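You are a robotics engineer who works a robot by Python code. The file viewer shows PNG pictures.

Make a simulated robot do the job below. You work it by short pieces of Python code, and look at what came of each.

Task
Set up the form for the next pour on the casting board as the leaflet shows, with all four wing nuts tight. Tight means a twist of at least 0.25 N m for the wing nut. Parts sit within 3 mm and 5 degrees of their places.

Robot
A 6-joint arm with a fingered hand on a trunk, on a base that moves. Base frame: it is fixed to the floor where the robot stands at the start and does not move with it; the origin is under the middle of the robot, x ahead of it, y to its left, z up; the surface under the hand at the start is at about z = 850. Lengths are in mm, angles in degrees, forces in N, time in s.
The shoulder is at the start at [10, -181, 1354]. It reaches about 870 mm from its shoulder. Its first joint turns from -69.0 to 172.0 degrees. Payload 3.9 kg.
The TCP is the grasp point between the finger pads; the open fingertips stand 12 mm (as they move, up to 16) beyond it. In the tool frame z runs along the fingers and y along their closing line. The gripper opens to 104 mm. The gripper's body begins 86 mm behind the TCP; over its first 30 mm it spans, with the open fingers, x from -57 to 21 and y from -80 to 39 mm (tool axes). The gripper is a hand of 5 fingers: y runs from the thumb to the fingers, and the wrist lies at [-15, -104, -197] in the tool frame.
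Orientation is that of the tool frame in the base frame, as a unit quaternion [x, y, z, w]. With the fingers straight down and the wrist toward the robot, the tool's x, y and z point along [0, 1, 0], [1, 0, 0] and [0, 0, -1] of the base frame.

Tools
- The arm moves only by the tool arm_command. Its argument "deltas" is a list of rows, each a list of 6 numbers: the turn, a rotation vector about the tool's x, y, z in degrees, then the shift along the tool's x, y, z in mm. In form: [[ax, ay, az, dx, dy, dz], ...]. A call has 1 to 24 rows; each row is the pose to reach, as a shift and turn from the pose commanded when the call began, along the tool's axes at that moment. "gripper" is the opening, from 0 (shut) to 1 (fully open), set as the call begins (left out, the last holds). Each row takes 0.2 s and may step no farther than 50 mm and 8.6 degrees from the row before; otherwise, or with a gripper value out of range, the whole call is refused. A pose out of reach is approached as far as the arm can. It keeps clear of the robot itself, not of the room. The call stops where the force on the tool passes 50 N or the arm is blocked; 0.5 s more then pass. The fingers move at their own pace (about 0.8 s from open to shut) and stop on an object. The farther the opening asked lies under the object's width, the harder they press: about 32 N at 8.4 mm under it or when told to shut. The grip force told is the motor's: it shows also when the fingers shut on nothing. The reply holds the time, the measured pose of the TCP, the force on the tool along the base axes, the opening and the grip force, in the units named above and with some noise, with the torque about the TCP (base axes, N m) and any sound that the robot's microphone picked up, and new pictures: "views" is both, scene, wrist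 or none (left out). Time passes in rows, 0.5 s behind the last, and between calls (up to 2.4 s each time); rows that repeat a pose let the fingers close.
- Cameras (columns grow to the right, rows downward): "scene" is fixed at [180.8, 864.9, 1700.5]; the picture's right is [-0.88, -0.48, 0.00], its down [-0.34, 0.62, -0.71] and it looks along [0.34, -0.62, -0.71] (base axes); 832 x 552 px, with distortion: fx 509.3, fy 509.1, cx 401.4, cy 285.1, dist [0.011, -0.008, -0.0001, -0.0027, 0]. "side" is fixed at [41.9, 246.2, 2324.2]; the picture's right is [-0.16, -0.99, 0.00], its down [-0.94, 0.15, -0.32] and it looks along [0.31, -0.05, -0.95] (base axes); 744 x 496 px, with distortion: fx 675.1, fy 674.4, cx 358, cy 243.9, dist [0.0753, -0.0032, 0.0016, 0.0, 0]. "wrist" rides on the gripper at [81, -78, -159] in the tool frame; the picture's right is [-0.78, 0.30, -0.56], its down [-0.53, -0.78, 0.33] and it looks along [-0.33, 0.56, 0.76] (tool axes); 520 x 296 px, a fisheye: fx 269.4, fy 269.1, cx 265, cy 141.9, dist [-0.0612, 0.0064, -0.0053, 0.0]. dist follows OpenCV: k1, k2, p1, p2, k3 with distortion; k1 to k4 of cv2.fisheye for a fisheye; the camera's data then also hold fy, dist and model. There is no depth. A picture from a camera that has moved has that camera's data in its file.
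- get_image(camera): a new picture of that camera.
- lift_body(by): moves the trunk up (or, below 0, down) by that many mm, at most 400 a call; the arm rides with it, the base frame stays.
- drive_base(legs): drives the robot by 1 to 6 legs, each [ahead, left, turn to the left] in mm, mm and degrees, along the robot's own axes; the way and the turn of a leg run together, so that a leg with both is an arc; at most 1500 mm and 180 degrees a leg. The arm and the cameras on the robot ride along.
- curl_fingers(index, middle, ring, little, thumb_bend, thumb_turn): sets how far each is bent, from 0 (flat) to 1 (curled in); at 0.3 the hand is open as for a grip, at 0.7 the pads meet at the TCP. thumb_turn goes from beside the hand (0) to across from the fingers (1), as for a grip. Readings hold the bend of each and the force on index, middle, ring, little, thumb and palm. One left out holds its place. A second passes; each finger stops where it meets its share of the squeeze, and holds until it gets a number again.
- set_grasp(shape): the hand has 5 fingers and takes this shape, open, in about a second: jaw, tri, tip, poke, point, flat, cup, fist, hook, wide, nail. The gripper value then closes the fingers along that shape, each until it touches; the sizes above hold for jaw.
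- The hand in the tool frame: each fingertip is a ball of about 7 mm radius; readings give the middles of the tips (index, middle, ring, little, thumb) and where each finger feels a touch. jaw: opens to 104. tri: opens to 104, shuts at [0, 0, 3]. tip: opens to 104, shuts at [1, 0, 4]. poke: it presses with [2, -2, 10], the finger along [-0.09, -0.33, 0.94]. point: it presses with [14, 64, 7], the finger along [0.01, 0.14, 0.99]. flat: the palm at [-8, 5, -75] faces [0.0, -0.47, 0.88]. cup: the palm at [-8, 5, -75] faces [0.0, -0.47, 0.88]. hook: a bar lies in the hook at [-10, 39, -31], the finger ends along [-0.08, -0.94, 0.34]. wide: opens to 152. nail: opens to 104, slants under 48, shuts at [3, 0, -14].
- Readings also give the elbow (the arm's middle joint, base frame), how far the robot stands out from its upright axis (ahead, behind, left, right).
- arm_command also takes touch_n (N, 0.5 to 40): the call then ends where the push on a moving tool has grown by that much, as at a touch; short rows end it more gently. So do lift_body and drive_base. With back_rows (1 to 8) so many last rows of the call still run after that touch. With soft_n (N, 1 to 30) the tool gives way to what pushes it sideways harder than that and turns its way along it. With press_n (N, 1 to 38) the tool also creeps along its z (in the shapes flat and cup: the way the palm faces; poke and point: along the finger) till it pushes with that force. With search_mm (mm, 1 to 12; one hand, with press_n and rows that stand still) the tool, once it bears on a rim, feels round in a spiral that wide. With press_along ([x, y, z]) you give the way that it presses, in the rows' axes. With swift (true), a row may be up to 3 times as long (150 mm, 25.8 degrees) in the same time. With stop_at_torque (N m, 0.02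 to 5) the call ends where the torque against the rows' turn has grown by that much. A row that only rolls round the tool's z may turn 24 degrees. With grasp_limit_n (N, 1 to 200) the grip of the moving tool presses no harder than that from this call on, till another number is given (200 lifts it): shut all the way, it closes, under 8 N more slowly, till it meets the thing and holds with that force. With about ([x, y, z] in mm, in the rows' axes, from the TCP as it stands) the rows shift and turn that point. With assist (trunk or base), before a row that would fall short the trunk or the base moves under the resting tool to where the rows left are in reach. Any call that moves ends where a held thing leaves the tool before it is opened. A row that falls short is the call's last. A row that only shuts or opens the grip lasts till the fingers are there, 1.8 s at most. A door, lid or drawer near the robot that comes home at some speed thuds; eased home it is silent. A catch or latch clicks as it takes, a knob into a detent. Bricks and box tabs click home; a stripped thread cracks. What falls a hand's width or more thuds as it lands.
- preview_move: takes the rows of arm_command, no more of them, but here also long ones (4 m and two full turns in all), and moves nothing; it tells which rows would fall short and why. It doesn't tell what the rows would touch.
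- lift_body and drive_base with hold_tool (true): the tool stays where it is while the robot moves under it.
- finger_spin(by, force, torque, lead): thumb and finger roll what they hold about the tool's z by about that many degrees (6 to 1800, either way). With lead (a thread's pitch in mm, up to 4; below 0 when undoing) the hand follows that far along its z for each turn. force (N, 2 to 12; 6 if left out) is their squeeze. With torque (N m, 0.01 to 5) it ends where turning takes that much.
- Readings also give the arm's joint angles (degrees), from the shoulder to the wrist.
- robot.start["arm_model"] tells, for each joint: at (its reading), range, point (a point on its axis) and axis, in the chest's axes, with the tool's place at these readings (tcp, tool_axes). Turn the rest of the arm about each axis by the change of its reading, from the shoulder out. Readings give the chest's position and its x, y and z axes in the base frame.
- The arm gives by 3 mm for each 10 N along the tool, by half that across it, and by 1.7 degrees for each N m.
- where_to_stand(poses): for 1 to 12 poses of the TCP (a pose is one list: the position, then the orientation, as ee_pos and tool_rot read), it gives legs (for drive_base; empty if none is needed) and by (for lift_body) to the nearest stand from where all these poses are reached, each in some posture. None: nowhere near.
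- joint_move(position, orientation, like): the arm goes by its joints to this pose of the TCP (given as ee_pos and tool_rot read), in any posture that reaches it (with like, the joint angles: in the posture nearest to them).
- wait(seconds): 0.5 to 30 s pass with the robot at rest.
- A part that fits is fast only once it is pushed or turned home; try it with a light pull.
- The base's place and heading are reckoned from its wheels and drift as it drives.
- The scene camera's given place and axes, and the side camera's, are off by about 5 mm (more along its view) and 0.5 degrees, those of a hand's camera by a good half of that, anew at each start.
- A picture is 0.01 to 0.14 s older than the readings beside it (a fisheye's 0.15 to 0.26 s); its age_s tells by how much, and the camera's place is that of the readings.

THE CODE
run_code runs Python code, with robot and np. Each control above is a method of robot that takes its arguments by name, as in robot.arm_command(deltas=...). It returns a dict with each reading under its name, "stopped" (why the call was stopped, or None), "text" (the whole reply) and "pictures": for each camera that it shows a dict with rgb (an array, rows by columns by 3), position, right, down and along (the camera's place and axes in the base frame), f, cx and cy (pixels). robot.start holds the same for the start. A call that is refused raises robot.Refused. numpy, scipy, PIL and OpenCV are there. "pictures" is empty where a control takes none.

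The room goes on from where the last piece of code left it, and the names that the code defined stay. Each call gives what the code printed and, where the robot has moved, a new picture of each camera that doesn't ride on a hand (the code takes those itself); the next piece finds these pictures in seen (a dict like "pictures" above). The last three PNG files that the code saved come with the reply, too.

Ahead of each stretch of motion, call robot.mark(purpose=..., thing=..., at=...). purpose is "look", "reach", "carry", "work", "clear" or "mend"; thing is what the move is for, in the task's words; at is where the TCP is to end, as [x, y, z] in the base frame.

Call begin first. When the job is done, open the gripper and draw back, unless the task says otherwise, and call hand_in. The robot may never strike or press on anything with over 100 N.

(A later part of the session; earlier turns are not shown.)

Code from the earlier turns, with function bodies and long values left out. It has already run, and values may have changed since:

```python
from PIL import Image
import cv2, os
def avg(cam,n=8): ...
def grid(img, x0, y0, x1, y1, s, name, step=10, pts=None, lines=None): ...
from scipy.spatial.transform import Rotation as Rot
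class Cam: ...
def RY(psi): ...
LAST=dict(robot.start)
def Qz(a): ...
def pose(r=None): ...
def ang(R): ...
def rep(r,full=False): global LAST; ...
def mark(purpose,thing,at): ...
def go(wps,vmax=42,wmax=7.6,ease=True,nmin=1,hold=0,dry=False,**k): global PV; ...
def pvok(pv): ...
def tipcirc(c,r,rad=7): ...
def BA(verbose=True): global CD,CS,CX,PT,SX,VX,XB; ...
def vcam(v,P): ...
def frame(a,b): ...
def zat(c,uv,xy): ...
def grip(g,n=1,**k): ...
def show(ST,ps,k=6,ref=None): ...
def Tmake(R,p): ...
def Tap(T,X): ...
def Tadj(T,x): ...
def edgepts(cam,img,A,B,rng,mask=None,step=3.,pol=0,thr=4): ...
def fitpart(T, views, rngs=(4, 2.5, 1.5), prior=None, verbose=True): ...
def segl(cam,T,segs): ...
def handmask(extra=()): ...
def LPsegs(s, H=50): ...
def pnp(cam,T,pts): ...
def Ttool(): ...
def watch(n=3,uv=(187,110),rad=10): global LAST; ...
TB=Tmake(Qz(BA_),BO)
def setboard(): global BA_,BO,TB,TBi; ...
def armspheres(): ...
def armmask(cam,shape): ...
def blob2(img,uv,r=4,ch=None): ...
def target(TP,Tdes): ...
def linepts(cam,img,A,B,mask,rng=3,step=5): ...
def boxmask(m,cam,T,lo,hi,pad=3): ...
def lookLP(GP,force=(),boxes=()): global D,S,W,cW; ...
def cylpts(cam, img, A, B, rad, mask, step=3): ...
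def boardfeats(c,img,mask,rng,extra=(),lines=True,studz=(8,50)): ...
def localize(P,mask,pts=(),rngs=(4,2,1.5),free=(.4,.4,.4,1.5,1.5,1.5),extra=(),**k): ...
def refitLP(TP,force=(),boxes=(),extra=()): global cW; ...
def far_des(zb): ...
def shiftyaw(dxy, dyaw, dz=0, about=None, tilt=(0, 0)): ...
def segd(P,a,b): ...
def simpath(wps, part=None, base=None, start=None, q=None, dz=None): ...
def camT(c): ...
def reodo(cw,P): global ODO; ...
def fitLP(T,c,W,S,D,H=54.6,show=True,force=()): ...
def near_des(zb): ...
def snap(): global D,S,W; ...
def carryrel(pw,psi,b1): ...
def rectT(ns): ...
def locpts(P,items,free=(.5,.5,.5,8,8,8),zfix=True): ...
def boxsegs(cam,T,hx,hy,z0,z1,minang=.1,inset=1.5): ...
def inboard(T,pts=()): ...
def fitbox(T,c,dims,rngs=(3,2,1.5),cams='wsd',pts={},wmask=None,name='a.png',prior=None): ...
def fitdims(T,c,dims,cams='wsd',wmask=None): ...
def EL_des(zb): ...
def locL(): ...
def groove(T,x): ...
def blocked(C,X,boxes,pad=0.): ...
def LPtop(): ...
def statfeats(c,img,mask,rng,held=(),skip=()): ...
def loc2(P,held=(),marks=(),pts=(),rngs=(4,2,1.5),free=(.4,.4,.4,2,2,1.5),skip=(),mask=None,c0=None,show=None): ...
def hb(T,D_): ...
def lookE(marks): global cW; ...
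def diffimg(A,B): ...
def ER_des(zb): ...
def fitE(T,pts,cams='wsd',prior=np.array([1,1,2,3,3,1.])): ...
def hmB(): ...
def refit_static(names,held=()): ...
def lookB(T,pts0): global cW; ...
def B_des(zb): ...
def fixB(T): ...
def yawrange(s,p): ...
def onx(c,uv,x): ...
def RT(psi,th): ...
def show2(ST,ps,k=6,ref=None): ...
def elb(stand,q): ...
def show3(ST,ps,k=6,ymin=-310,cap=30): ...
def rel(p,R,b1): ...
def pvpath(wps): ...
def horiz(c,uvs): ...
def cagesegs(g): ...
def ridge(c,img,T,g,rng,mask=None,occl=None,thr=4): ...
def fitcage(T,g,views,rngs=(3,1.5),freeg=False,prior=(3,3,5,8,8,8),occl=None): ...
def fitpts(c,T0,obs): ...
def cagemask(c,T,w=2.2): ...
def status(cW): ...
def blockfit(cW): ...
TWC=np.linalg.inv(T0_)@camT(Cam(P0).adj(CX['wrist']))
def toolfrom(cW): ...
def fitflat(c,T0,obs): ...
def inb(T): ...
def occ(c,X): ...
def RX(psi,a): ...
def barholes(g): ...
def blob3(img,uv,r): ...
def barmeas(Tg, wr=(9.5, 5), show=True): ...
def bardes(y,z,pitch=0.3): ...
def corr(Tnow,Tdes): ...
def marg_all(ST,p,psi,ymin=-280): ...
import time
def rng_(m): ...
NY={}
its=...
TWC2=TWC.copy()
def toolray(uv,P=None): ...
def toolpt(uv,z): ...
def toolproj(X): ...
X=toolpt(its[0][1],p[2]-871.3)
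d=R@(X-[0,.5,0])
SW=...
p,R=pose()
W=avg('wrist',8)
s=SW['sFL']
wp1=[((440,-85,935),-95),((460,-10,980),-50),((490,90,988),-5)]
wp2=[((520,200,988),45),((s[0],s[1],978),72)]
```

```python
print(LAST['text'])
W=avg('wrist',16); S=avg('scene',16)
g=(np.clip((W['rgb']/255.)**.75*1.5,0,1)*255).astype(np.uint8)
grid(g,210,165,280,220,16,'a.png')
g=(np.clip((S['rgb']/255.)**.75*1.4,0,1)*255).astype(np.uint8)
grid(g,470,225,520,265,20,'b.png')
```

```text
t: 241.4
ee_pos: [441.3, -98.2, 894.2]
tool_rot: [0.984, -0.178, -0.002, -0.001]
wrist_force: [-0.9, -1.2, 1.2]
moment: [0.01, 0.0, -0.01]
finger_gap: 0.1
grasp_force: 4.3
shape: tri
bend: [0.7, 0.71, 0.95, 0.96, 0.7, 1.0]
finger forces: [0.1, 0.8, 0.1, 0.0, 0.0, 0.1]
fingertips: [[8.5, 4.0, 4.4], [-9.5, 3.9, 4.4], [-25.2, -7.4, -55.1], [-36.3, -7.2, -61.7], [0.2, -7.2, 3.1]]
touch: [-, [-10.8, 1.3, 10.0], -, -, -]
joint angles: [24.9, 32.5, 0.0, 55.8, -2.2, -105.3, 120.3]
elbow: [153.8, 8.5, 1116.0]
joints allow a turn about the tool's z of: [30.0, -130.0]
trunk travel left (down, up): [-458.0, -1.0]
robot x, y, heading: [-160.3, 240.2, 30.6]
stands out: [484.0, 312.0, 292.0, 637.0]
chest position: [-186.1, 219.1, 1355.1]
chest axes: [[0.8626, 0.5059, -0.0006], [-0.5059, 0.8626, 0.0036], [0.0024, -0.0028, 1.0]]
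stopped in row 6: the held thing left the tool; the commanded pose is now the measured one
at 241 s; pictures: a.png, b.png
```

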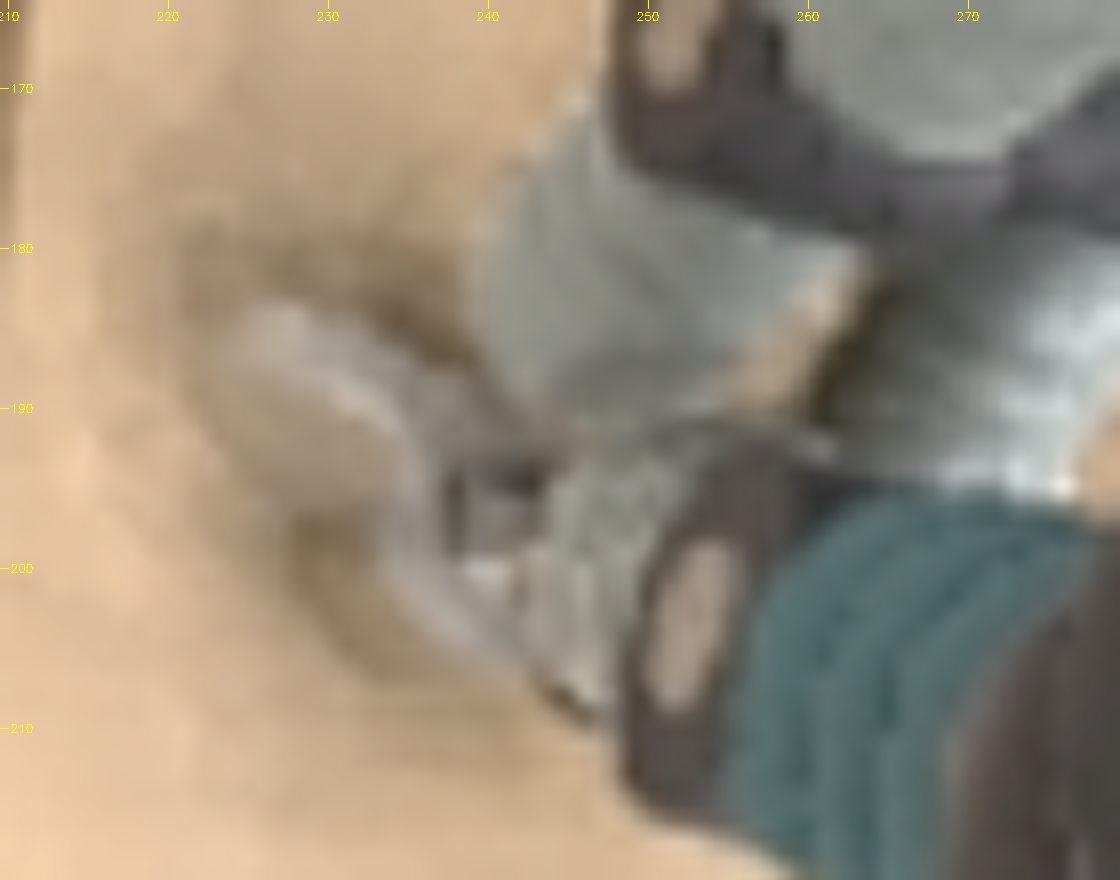

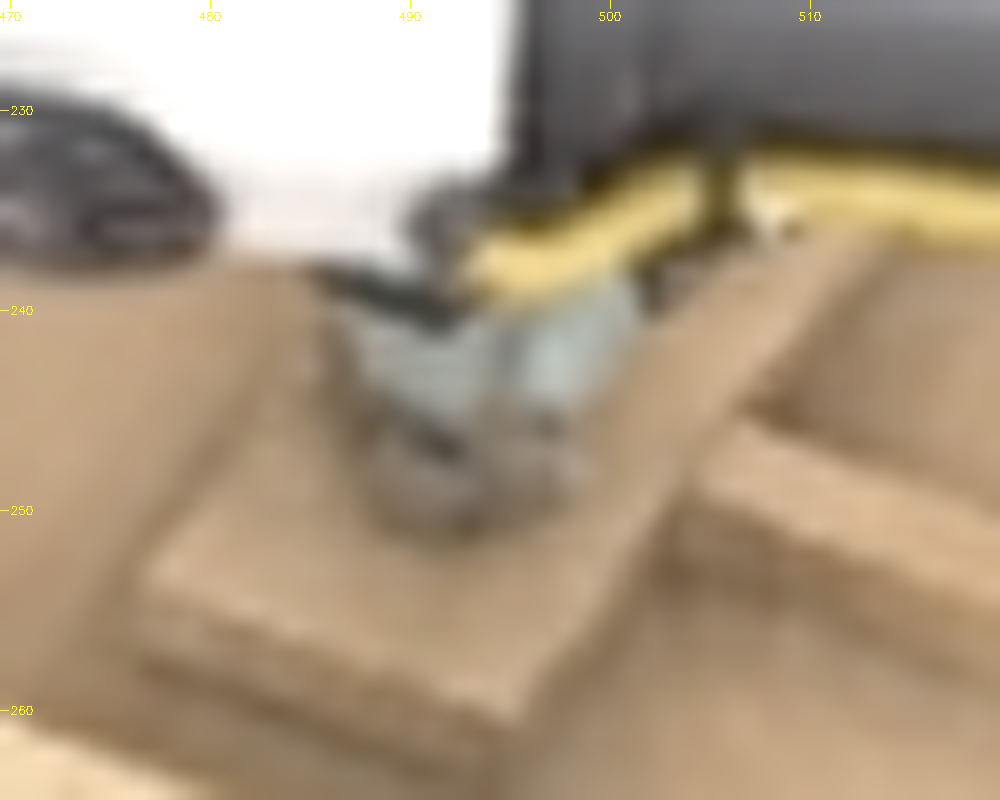

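```python
p,R=pose()
mark('mend','wing nut',p+[0,0,14])
rep(robot.arm_command(deltas=[[0,0,0,0,.5,-2],[0,0,0,0,1,-7],[0,0,0,0,1,-14]],gripper=30/104))
r=rep(robot.set_grasp(shape='tip')); print(r['fingertips'])
W=avg('wrist',12)
g=(np.clip((W['rgb']/255.)**.75*1.4,0,1)*255).astype(np.uint8)
grid(g,200,165,280,225,14,'a.png')
Image.fromarray(W['rgb']).resize((1560,888),Image.BICUBIC).save('w.png')
```

```text
t 242.6 stop None p [ 434.  -105.1  907.1] ypr [-110.92    0.16    0.2 ] F [-0.3, -0.4, 0.2] M [0.02, 0.01, 0.02] gap 28.7 gf 0.0 q [24, 34, 0, 59, -1, -108, 120]
t 243.5 stop None p [ 434.1 -105.2  907.3] ypr [-110.92    0.16    0.2 ] F [-0.8, -0.4, -1.4] M [0.0, 0.02, -0.01] gap 94.0 gf 0.0 q [24, 34, 0, 58, -1, -108, 120]
[[1.1, 53.9, 4.2], [-8.7, -4.3, -43.9], [-24.5, -7.4, -55.6], [-35.7, -7.4, -62.2], [-0.4, -58.6, 2.0]]
at 245 s; pictures: scene, side, a.png, w.png
```

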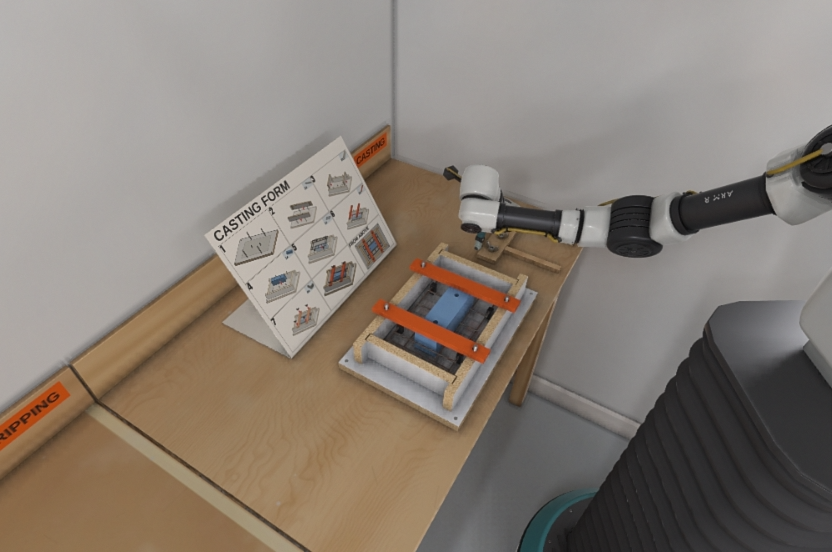

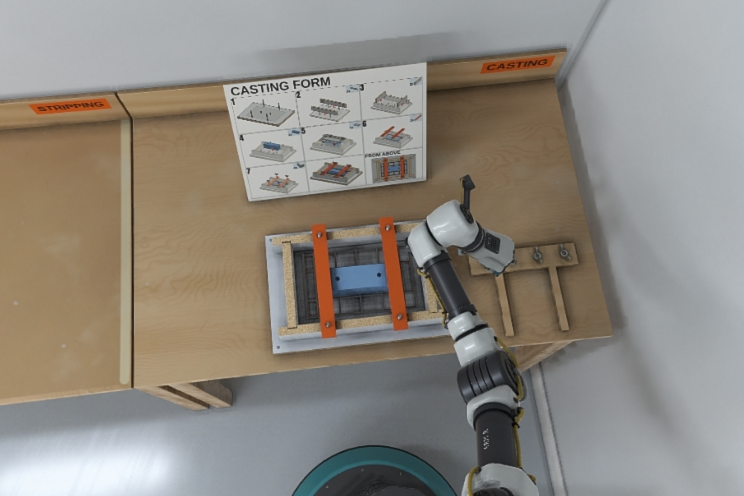

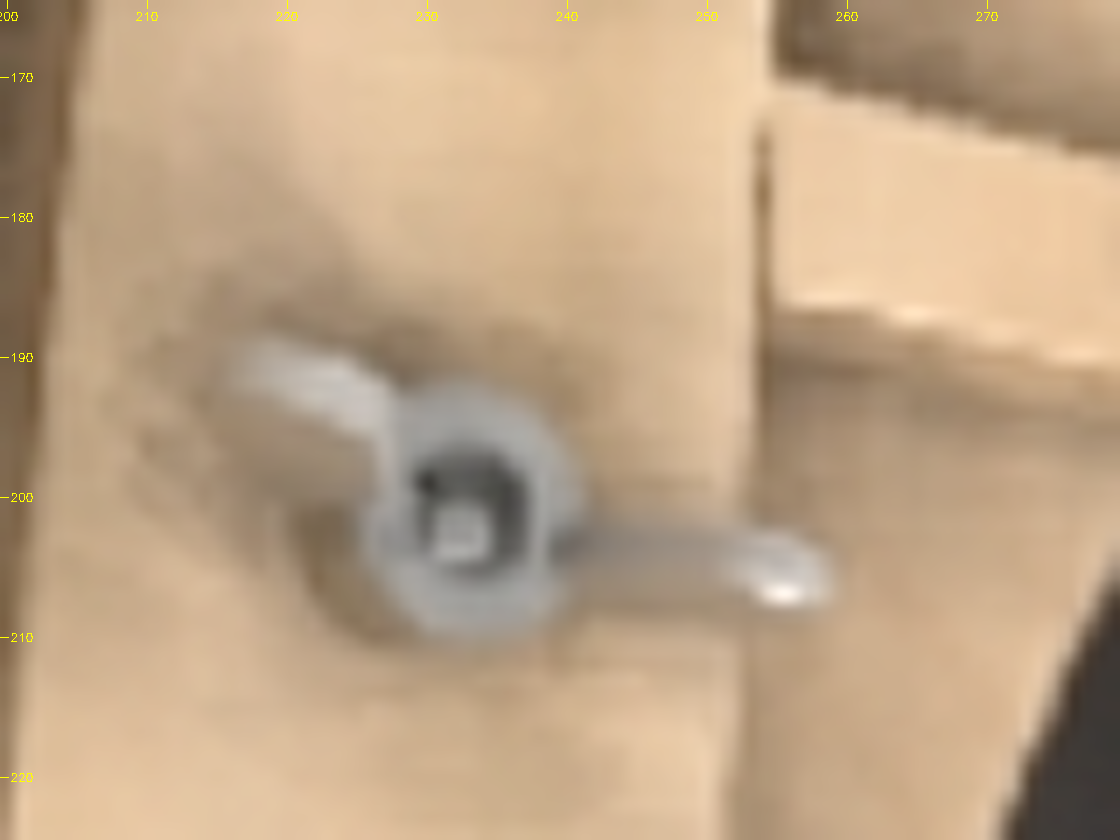

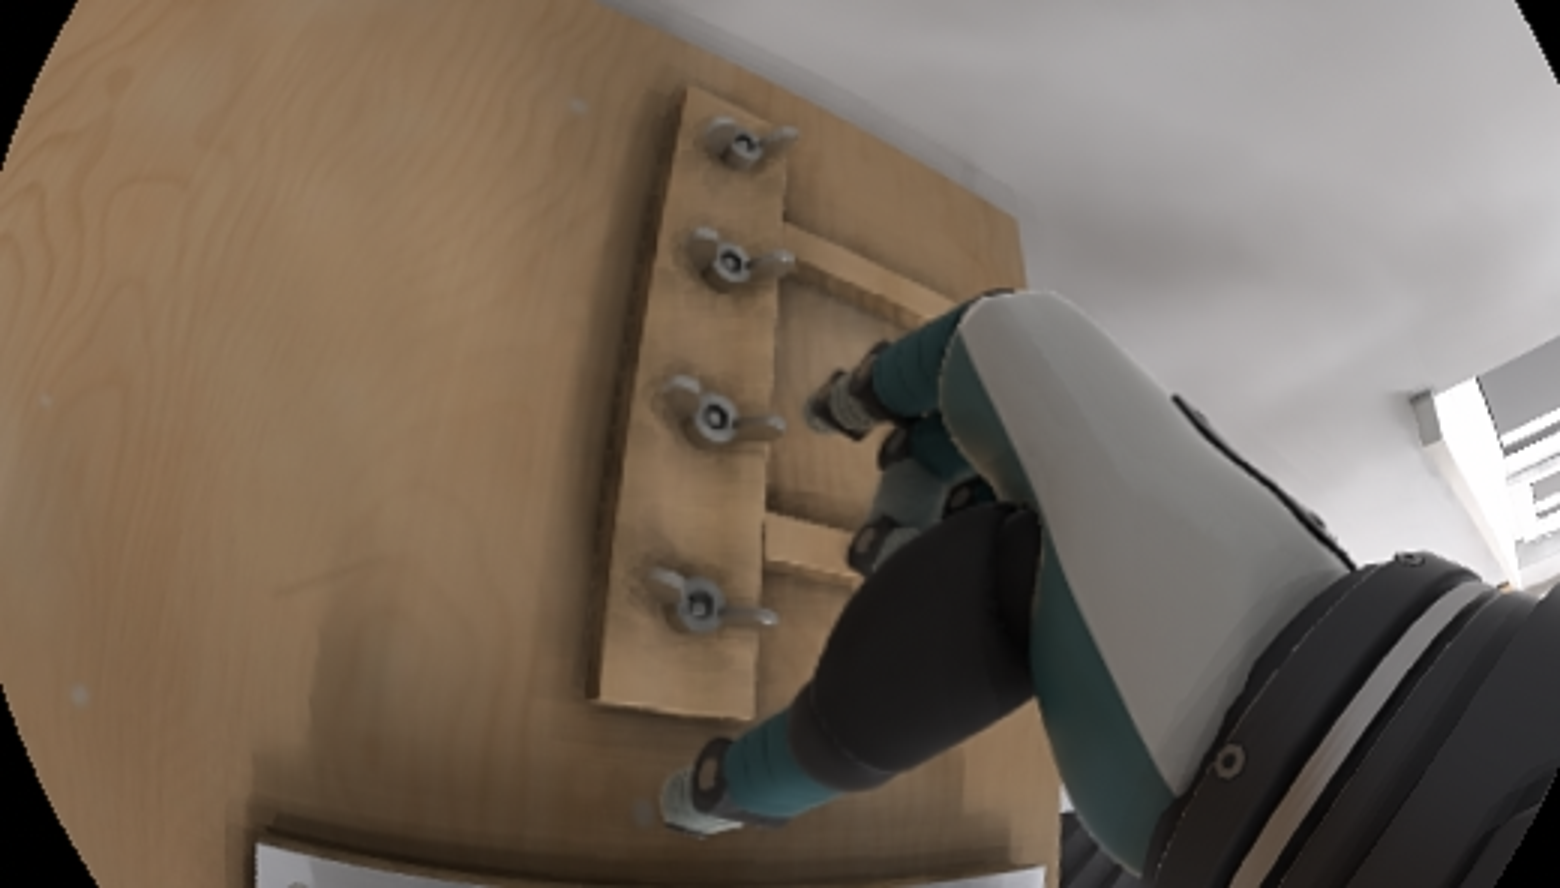

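```python
p,R=pose(); zt=p[2]-871.3; print(zt)
def nutframe(uvh,zt,yaw):
    X=toolpt(uvh,zt); return Tmake(Qz(yaw)@np.diag([1.,-1,-1]),X+[0,0,10])   # origin at the base, z up (tool frame)
ims=[]
for k,uv,r in [('n2',(238.5,139),5),('n3',(243.7,87.5),4),('n4',(248,48.5),3)]:
    h=blob2(W['rgb'],uv,r); yaw=-(NY[k]-(-110.92+90)); T=nutframe(h,zt,yaw)
    xs,zs=np.meshgrid(np.arange(-25,25,.1),np.arange(26,-4,-.1)); P=Tap(T,np.c_[xs.ravel(),np.full(xs.size,1.9),zs.ravel()]); U=toolproj(P)
    im=cv2.remap(g,U[:,0].reshape(xs.shape).astype(np.float32),U[:,1].reshape(xs.shape).astype(np.float32),cv2.INTER_CUBIC)
    for a in range(-25,26,5): cv2.line(im,((a+25)*10,0),((a+25)*10,12),(255,255,0),1)
    for z in range(0,26,5): cv2.line(im,(0,(26-z)*10),(12,(26-z)*10),(255,255,0),1)
    for a in (-15,-10,10,15,20,-20):
        for z in (0,5,10,15,20): cv2.circle(im,((a+25)*10,(26-z)*10),1,(0,255,0),-1)
    ims.append(im)
Image.fromarray(np.vstack(ims)).resize((750,1350)).save('a.png')
h=blob2(W['rgb'],(233.3,201),6); print(h,toolpt((233.3,201),zt),[toolpt(uv,zt-9).round(1) for uv in [(219,191),(256,205)]])
```

```text
36.00000000000023
[233.52 200.24] [ 1.5  -1.79 36.  ] [array([19.7, -3.9, 27. ]), array([-15.6,   1.5,  27. ])]
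at 245 s; pictures: a.png
```

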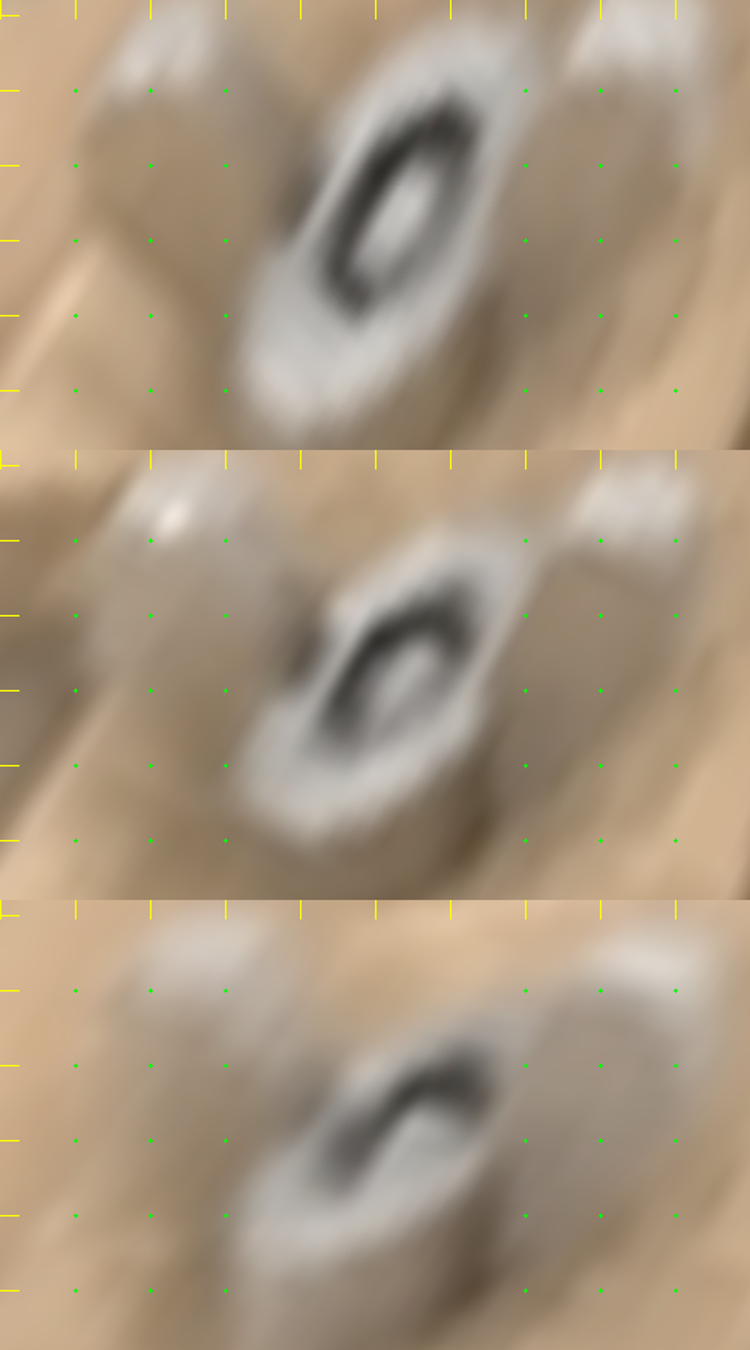

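```python
def wingpose(Xh,yawt,ztcp):
    # Xh: hub centre in the tool frame, yawt: wing direction in the tool frame
    p,R=pose(); H=p+R@Xh; Rn=RY(ang(R)[0]-yawt); q=H-Rn@[13.3,-1.0,0]; q[2]=ztcp; return q,Rn
q,Rn=wingpose(np.array([1.5,-1.5,zt]),-8.7,878); print(q,ang(Rn))
mark('reach','wing nut',q)
go([(q+[0,0,18],Rn),(q,Rn)],vmax=6,wmax=3,gripper=22/104,grasp_limit_n=14,hold=2)
print(LAST['fingertips'],LAST['touch'])
W=avg('wrist',8); g=(np.clip((W['rgb']/255.)**.75*1.4,0,1)*255).astype(np.uint8)
def nutlines(T):
    th=np.linspace(0,2*np.pi,25); L=[np.c_[r*np.cos(th),r*np.sin(th),np.full(25,z)] for r,z in [(8,10),(4,10),(8,0)]]
    pr=np.array([(5,10),(8.5,17),(10.5,19.2),(13.5,20),(16.5,19.2),(18.7,17),(19.5,14),(18.5,10.7),(15,7.5),(8,2)])
    for s in (1,-1):
        for y in (1.9,-1.9): L.append(np.c_[s*pr[:,0],np.full(len(pr),y),pr[:,1]])
    return [Tap(T,l) for l in L]
TN0=Tmake(np.diag([1.,-1,-1]),[13.3,-1,16.8])
grid(g,205,150,295,230,13,'a.png',lines=[toolproj(l) for l in nutlines(TN0)],pts=toolproj(np.array(LAST['fingertips'])[[0,4]]))
```

```text
[ 422.72 -102.35  878.  ] [-102.22    0.      0.  ]
t 247.0 stop None p [ 422.2 -102.4  880. ] ypr [-102.23    0.      0.  ] F [-0.3, 0.2, -0.2] M [0.03, -0.01, -0.02] gap 19.4 gf 0.0 q [18, 33, 0, 63, -2, -102, 116]
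Traceback (most recent call last):
  File "code154", line 8, in <module>
    print(LAST['fingertips'],LAST['touch'])
                             ~~~~^^^^^^^^^
KeyError: 'touch'
at 247 s; pictures: scene, side
```

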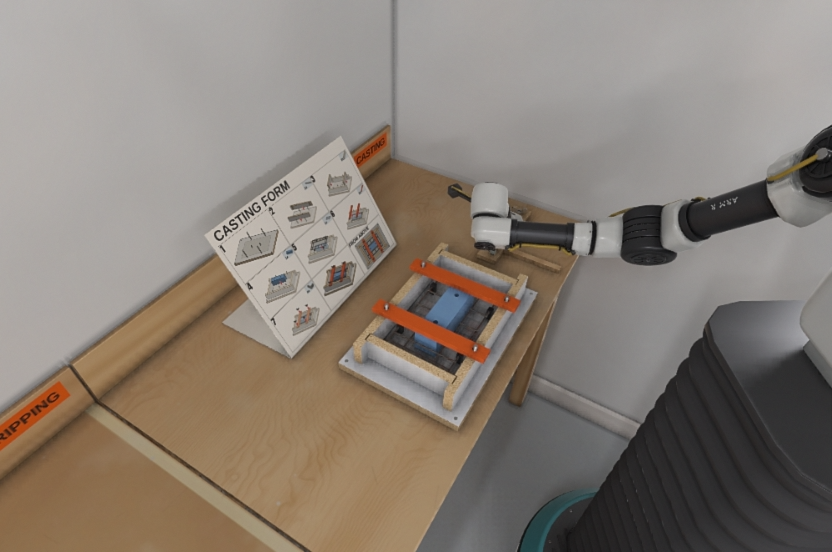

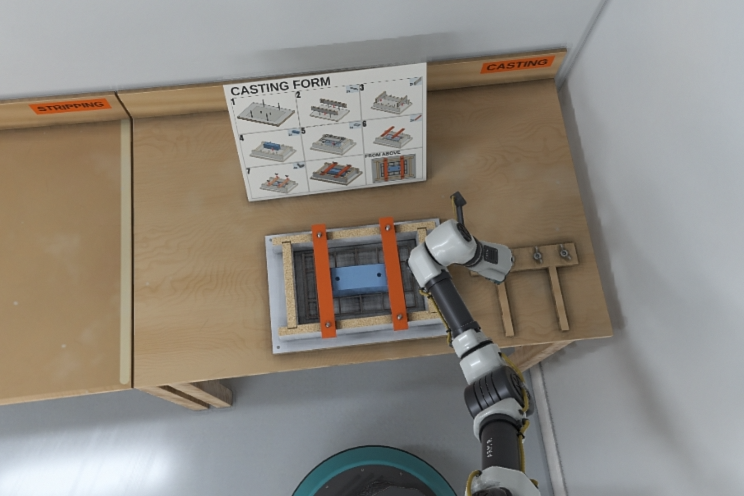

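```python
print(LAST['fingertips'])
def bright(P): return (np.clip((P['rgb']/255.)**.75*1.4,0,1)*255).astype(np.uint8)
W=avg('wrist',8)
def nutlines(T):
    th=np.linspace(0,2*np.pi,25); L=[np.c_[r*np.cos(th),r*np.sin(th),np.full(25,z)] for r,z in [(8,10),(4,10),(8,0)]]
    pr=np.array([(5,10),(8.5,17),(10.5,19.2),(13.5,20),(16.5,19.2),(18.7,17),(19.5,14),(18.5,10.7),(15,7.5),(8,2)])
    for s in (1,-1):
        for y in (1.9,-1.9): L.append(np.c_[s*pr[:,0],np.full(len(pr),y),pr[:,1]])
    return [Tap(T,l) for l in L]
TN0=Tmake(np.diag([1.,-1,-1]),[13.3,-1,18.3])
grid(bright(W),205,150,295,230,13,'a.png',lines=[toolproj(l) for l in nutlines(TN0)],pts=toolproj(np.array(LAST['fingertips'])[[0,4]]))
grid(bright(W),205,150,295,230,13,'b.png')
```

```text
[[0.4, 16.8, 4.0], [-7.6, -3.9, -46.9], [-25.2, -6.3, -55.3], [-36.5, -7.8, -62.1], [0.1, -18.4, 3.2]]
at 247 s; pictures: a.png, b.png
```

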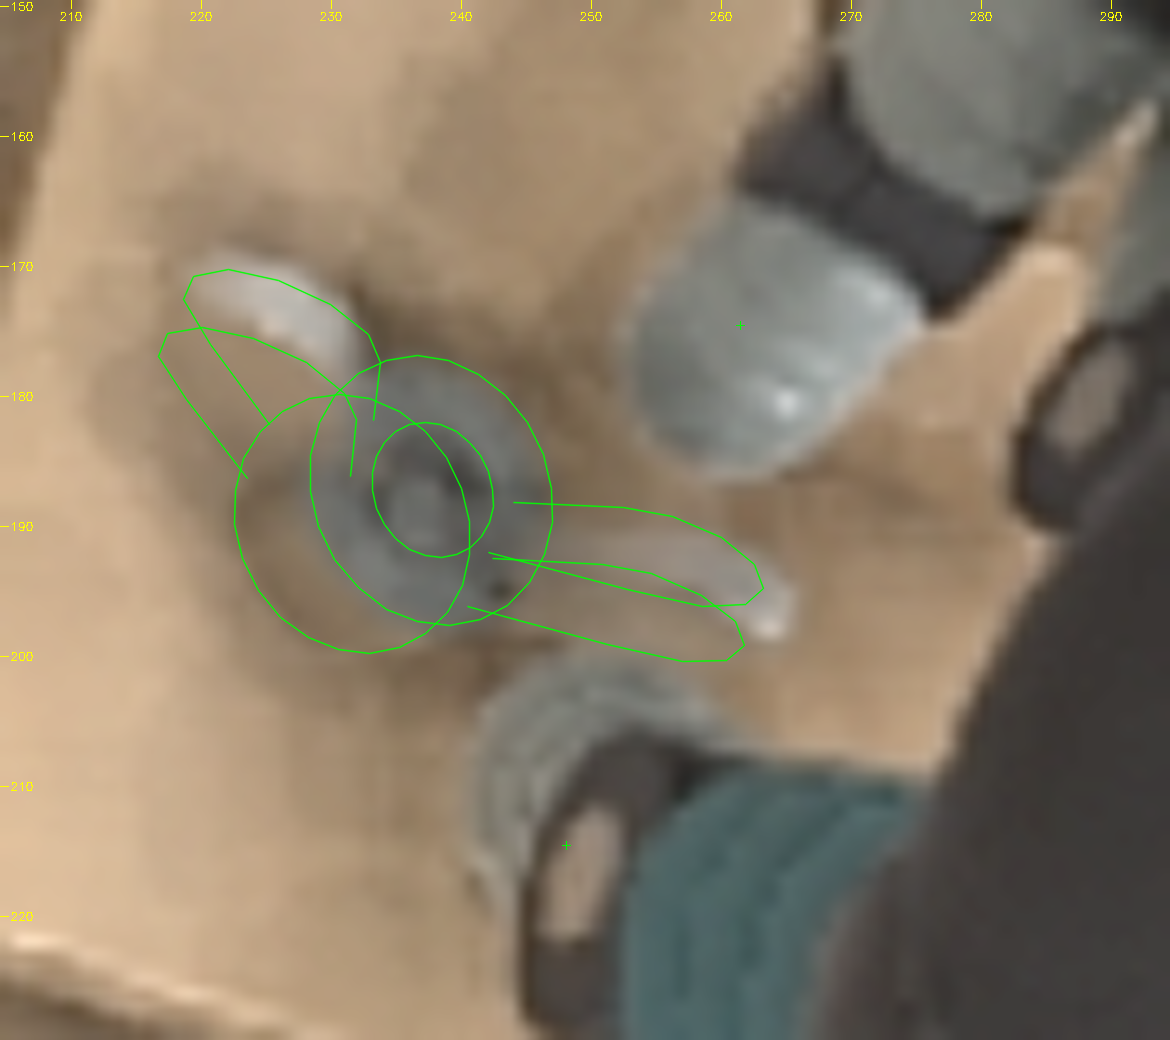

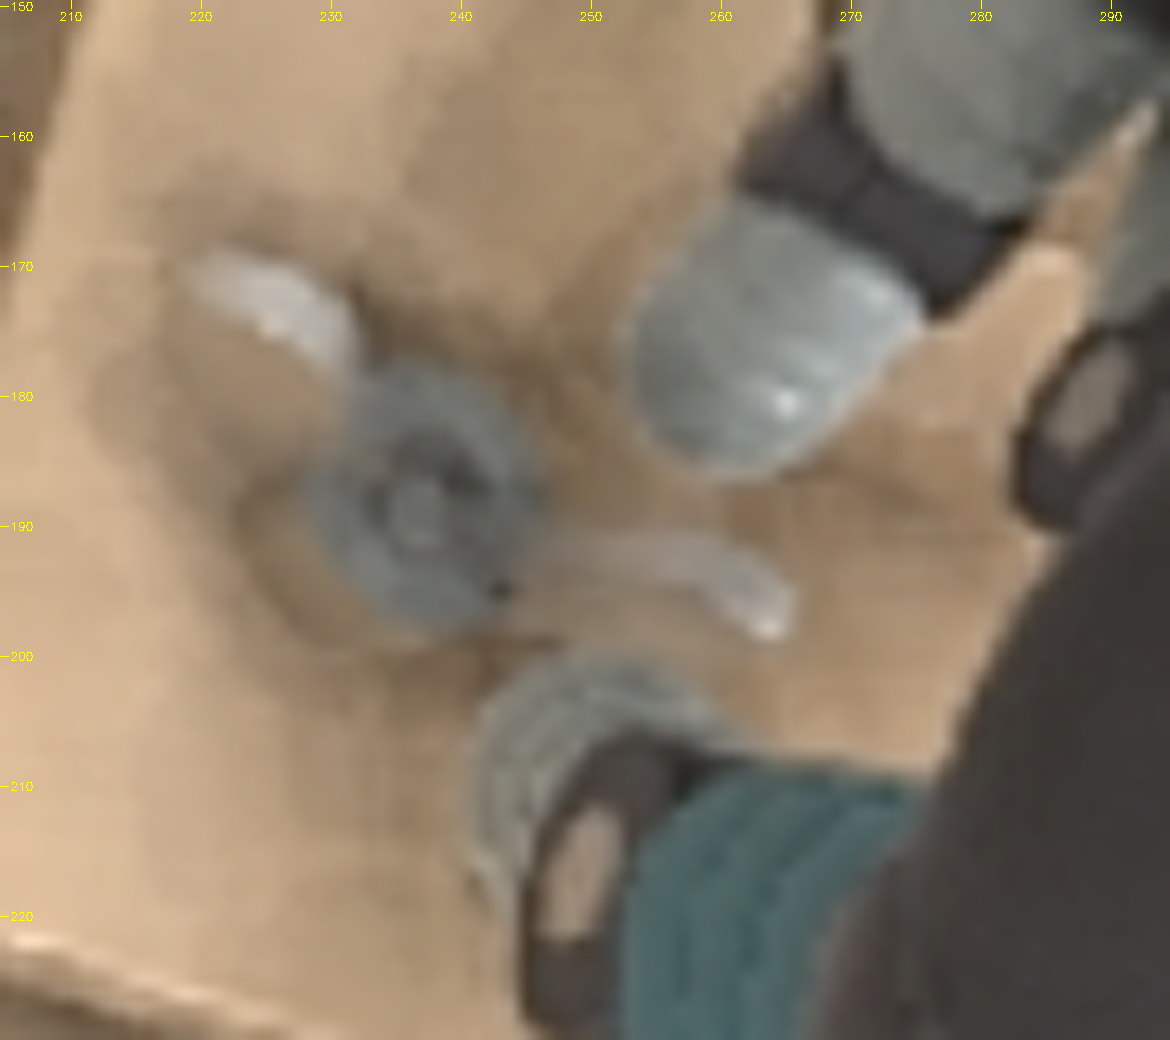

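```python
rep(robot.arm_command(deltas=[[0,0,0,-.3,0,1.5]]*3,gripper=0,grasp_limit_n=14)); print(LAST.get('touch'),LAST['fingertips'],LAST['finger forces'])
W=avg('wrist',8); a=bright(W).copy()
grid(a,205,150,295,230,10,'a.png',lines=[toolproj(l) for l in nutlines(Tmake(np.diag([1.,-1,-1]),[13.3,-1,17]))])
if LAST['grasp_force']>8 and LAST.get('touch') and LAST['touch'][0] and LAST['touch'][4]:
    rep(robot.arm_command(deltas=[[0,0,0,0,0,-2],[0,0,0,0,0,-4],[0,0,0,0,0,-6],[0,0,0,0,0,-6]])); print(LAST.get('touch'),LAST['finger forces'])
    W=avg('wrist',8); grid(bright(W),205,150,295,230,10,'b.png',lines=[toolproj(l) for l in nutlines(Tmake(np.diag([1.,-1,-1]),[13.3,-1,17]))])
    grid(bright(W),205,150,295,230,10,'c.png')
```

```text
t 248.1 stop None p [ 422.1 -100.8  878.5] ypr [-102.23   -0.11    0.01] F [0.2, 0.2, 0.6] M [0.0, 0.01, -0.03] gap 0.0 gf 10.0 q [17, 32, 0, 64, -2, -102, 116]
[[2.4, 1.0, 4.9], None, None, None, [0.3, -1.8, 4.1]] [[2.3, 7.2, 5.2], [-7.6, -3.9, -46.9], [-25.2, -6.3, -55.3], [-36.5, -7.8, -62.1], [-0.3, -9.0, 3.9]] [1.7, 0.0, 0.0, 0.0, 1.5, 0.0]
t 249.4 stop None p [ 422.3 -101.4  884.1] ypr [-102.23   -0.11    0.01] F [0.7, 0.0, -0.2] M [-0.01, -0.04, 0.0] gap 0.0 gf 13.6 q [17, 33, 0, 65, -2, -103, 116]
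[[0.6, 1.1, 3.7], None, None, None, [0.3, -1.9, 3.1]] [12.7, 0.0, 0.0, 0.0, 12.6, 0.0]
at 249 s; pictures: scene, side, a.png, b.png, c.png
```

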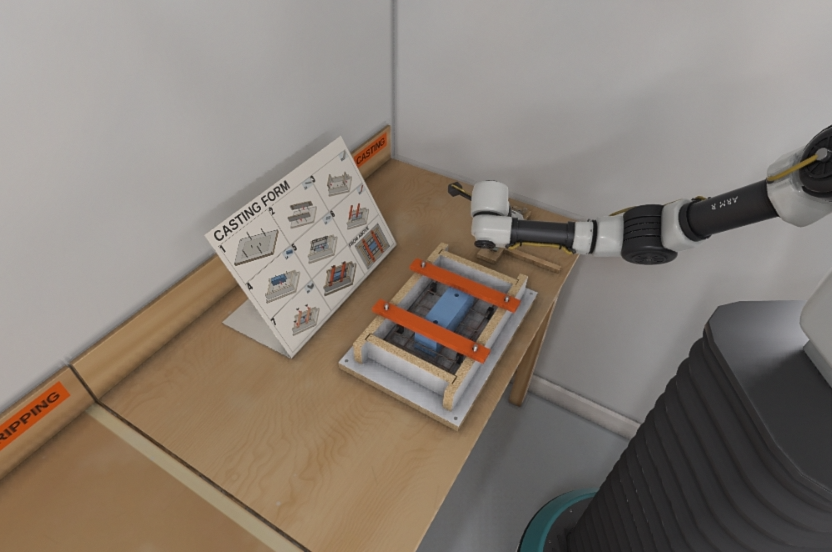

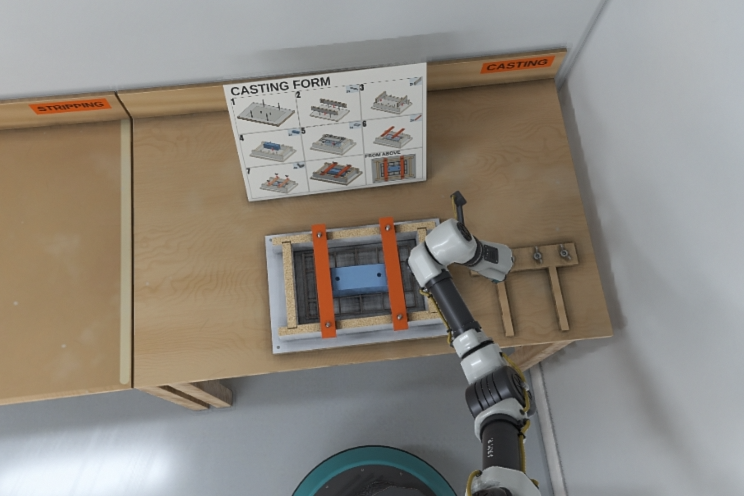

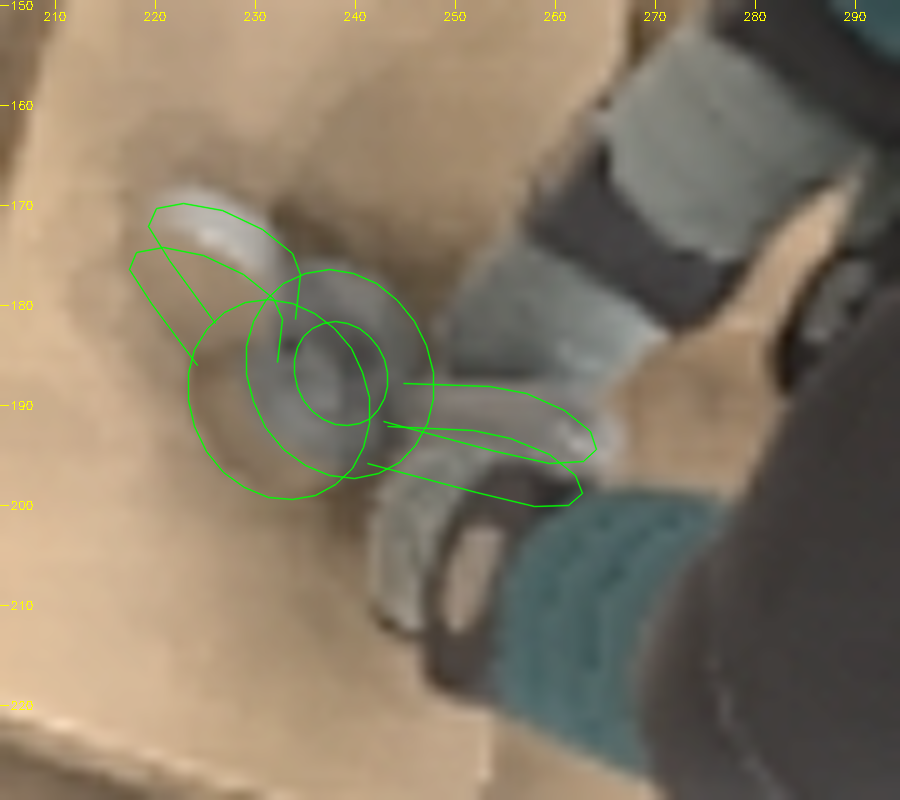

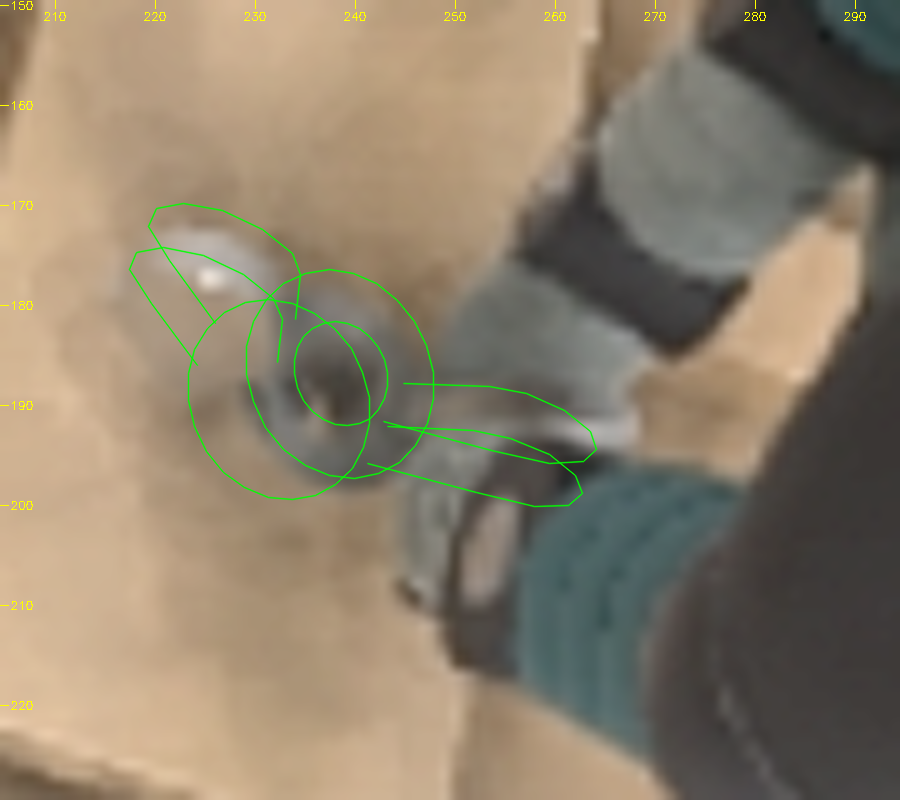

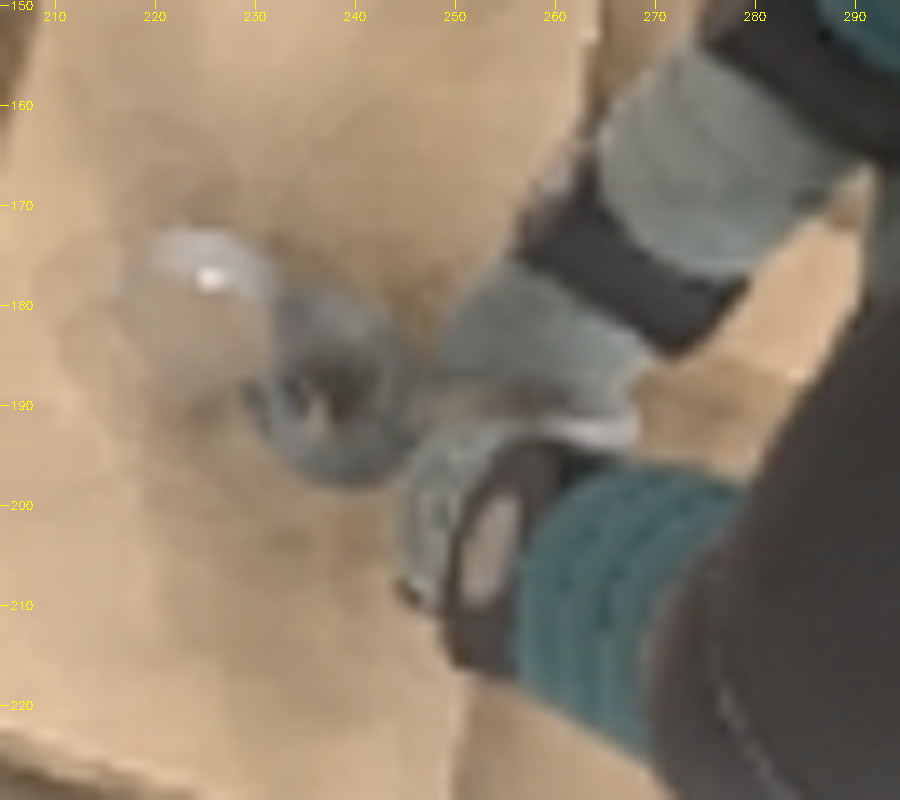

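```python
ct_=Cam(W).adj(CX['wrist'])
def rays(x0,y0,x1,y1,ss=2):
    us=(np.arange((x1-x0)*ss)+.5)/ss-.5+x0; vs=(np.arange((y1-y0)*ss)+.5)/ss-.5+y0; U,V=np.meshgrid(us,vs)
    P=W; fx,fy=P['f'],P['fy']; a=(U-P['cx'])/fx; b=(V-P['cy'])/fy; td=np.hypot(a,b); th=td.copy(); k=P['dist']
    for _ in range(12): th=td/(1+k[0]*th**2+k[1]*th**4+k[2]*th**6+k[3]*th**8)
    d=np.stack([a/td*np.sin(th),b/td*np.sin(th),np.cos(th)],-1); return d@TWC2[:3,:3].T
print(rays(240,190,241,191,1)[0,0],toolray((240,190))[1])
SH=np.array([8,10,14.2,15.5,5.8,6.5,5.5,2.6,1.9,4.])  # R,h,rc,zc,rho,r0,z0,rho0,t/2,bore
def sdf(P,s):
    R_,h,rc,zc,ro,r0,z0,ro0,t,rb=s; x,y,z=np.abs(P[...,0]),P[...,1],P[...,2]; r=np.hypot(x,y)
    a=r-R_; b=np.abs(z-h/2)-h/2; hub=np.minimum(np.maximum(a,b),0)+np.hypot(np.maximum(a,0),np.maximum(b,0))
    L=np.hypot(rc-r0,zc-z0); e=np.array([rc-r0,zc-z0])/L; v=(x-r0)*e[0]+(z-z0)*e[1]; u=np.abs(-(x-r0)*e[1]+(z-z0)*e[0])
    bb=(ro0-ro)/L; aa=np.sqrt(1-bb*bb); k=-bb*u+aa*v
    w=np.where(k<0,np.hypot(u,v)-ro0,np.where(k>aa*L,np.hypot(u,v-L)-ro,aa*u+bb*v-ro0)); b=np.abs(y)-t
    wing=np.minimum(np.maximum(w,b),0)+np.hypot(np.maximum(w,0),np.maximum(b,0))
    return np.maximum(np.minimum(hub,wing),rb-r)
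def render(T,s,Dr,ss=2,up=np.array([0,0,-1.])):
    Ti=np.linalg.inv(T); o=Tap(Ti,TWC2[:3,3]); d=Dr.reshape(-1,3)@Ti[:3,:3].T; c=np.array([0,0,10.]); tm=(d@(c-o)); near=np.linalg.norm(o+d*tm[:,None]-c,axis=1)<24
    idx=np.where(near)[0]; dd=d[idx]; t=tm[idx]-25; mn=np.full(len(idx),9.); tb=t.copy(); act=np.arange(len(idx))
    for it in range(48):
        f=sdf(o+dd[act]*t[act,None],s); bet=f<mn[act]; mn[act[bet]]=f[bet]; tb[act[bet]]=t[act[bet]]; t[act]+=np.maximum(f,.05); act=act[(f>.02)&(t[act]<tm[idx[act]]+25)]
        if not len(act): break
    P=o+dd*tb[:,None]; n=np.stack([sdf(P+e,s)-sdf(P-e,s) for e in np.eye(3)*.25],-1); n/=np.linalg.norm(n,axis=1)[:,None]+1e-9
    r=dd-2*(dd*n).sum(1)[:,None]*n; m=np.clip((r@(Ti[:3,:3]@up)+.45)/.7,0,1); m[np.hypot(P[:,0],P[:,1])<s[9]+.2]=.85
    cov=np.clip(1-mn/.3,0,1); out=np.zeros(len(d)); out[idx]=m*cov; out=out.reshape(Dr.shape[:2]).astype(np.float32)
    out=cv2.GaussianBlur(out,(0,0),1.0*ss); return cv2.resize(out,(out.shape[1]//ss,out.shape[0]//ss),interpolation=cv2.INTER_AREA)
def grey(img,box):
    x0,y0,x1,y1=box; f=img[y0:y1,x0:x1].astype(float); sat=(f[...,0]-f[...,2])/(f[...,0]+f[...,2]+1); s0=np.percentile(sat,70)
    return np.clip(1-sat/s0,-.2,1.1)
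def nutT(x): return Tmake(Rot.from_euler('ZYX',[x[5],x[4],x[3]],degrees=True).as_matrix()@np.diag([1.,-1,-1]),x[:3])@Tmake(np.eye(3),[0,0,-10])  # x[:3]=hub top centre
boxes=[(208,182,264,218),(214,118,266,156)]; Drs=[rays(*b) for b in boxes]; Gs=[grey(g,b) for b in boxes]
x0=np.r_[1.5,-1.5,-8.7,*toolpt((238.5,139),36)[:2],-13,np.zeros(10)]
def res(x):
    s=SH+x[6:]; return np.concatenate([(render(nutT([x[3*i],x[3*i+1],36,0,0,x[3*i+2]]),s,Drs[i])*.95-Gs[i]).ravel()/.1 for i in range(2)]+[x[6:]/np.array([.5,.01,1,1.5,1,1,1.5,1,.3,.01])*3])
def lm(res,x,steps,it=8):
    x=np.array(x,float); lam=.3; r=res(x); rob=lambda r:np.log1p(r*r/4).sum()
    for _ in range(it):
        Jm=np.stack([(res(x+e)-res(x-e))/(2*np.abs(e).sum()) for e in np.diag(steps)],1); w=1/(1+r*r/4); A=Jm.T@(Jm*w[:,None]); b=Jm.T@(w*r)
        for _ in range(5):
            dx=-np.linalg.solve(A+lam*.01*np.diag(np.diag(A)),b); r2=res(x+dx)
            if rob(r2)<rob(r): x=x+dx; r=r2; lam/=3; break
            lam*=10
        else: break
    return x,r,np.sqrt(np.diag(np.linalg.inv(A)))
t0=time.time(); x,r,sd=lm(res,x0,[.2,.2,1,.2,.2,1]+[.2]*10); print(time.time()-t0,x.round(2),np.abs(r).mean()); SH2=SH+x[6:]; print(SH2.round(1))
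ims=[np.hstack([Gs[i][:36,:52],render(nutT([x[3*i],x[3*i+1],36,0,0,x[3*i+2]]),SH2,Drs[i])[:36,:52]]) for i in range(2)]
Image.fromarray((np.clip(np.vstack(ims),0,1)*255).astype(np.uint8)).resize((1248,864),Image.BICUBIC).save('a.png')
```

```text
[-0.35  0.39  0.85] [-0.35  0.39  0.85]
14.78110122680664 [  1.42  -1.96  -7.77  19.75  54.4  -12.47   0.18   0.     1.34   0.86  -0.27   0.07  -0.73  -0.24   0.05  -0.  ] 0.6200157040195666
[ 8.2 10.  15.5 16.4  5.5  6.6  4.8  2.4  1.9  4. ]
at 249 s; pictures: a.png
```

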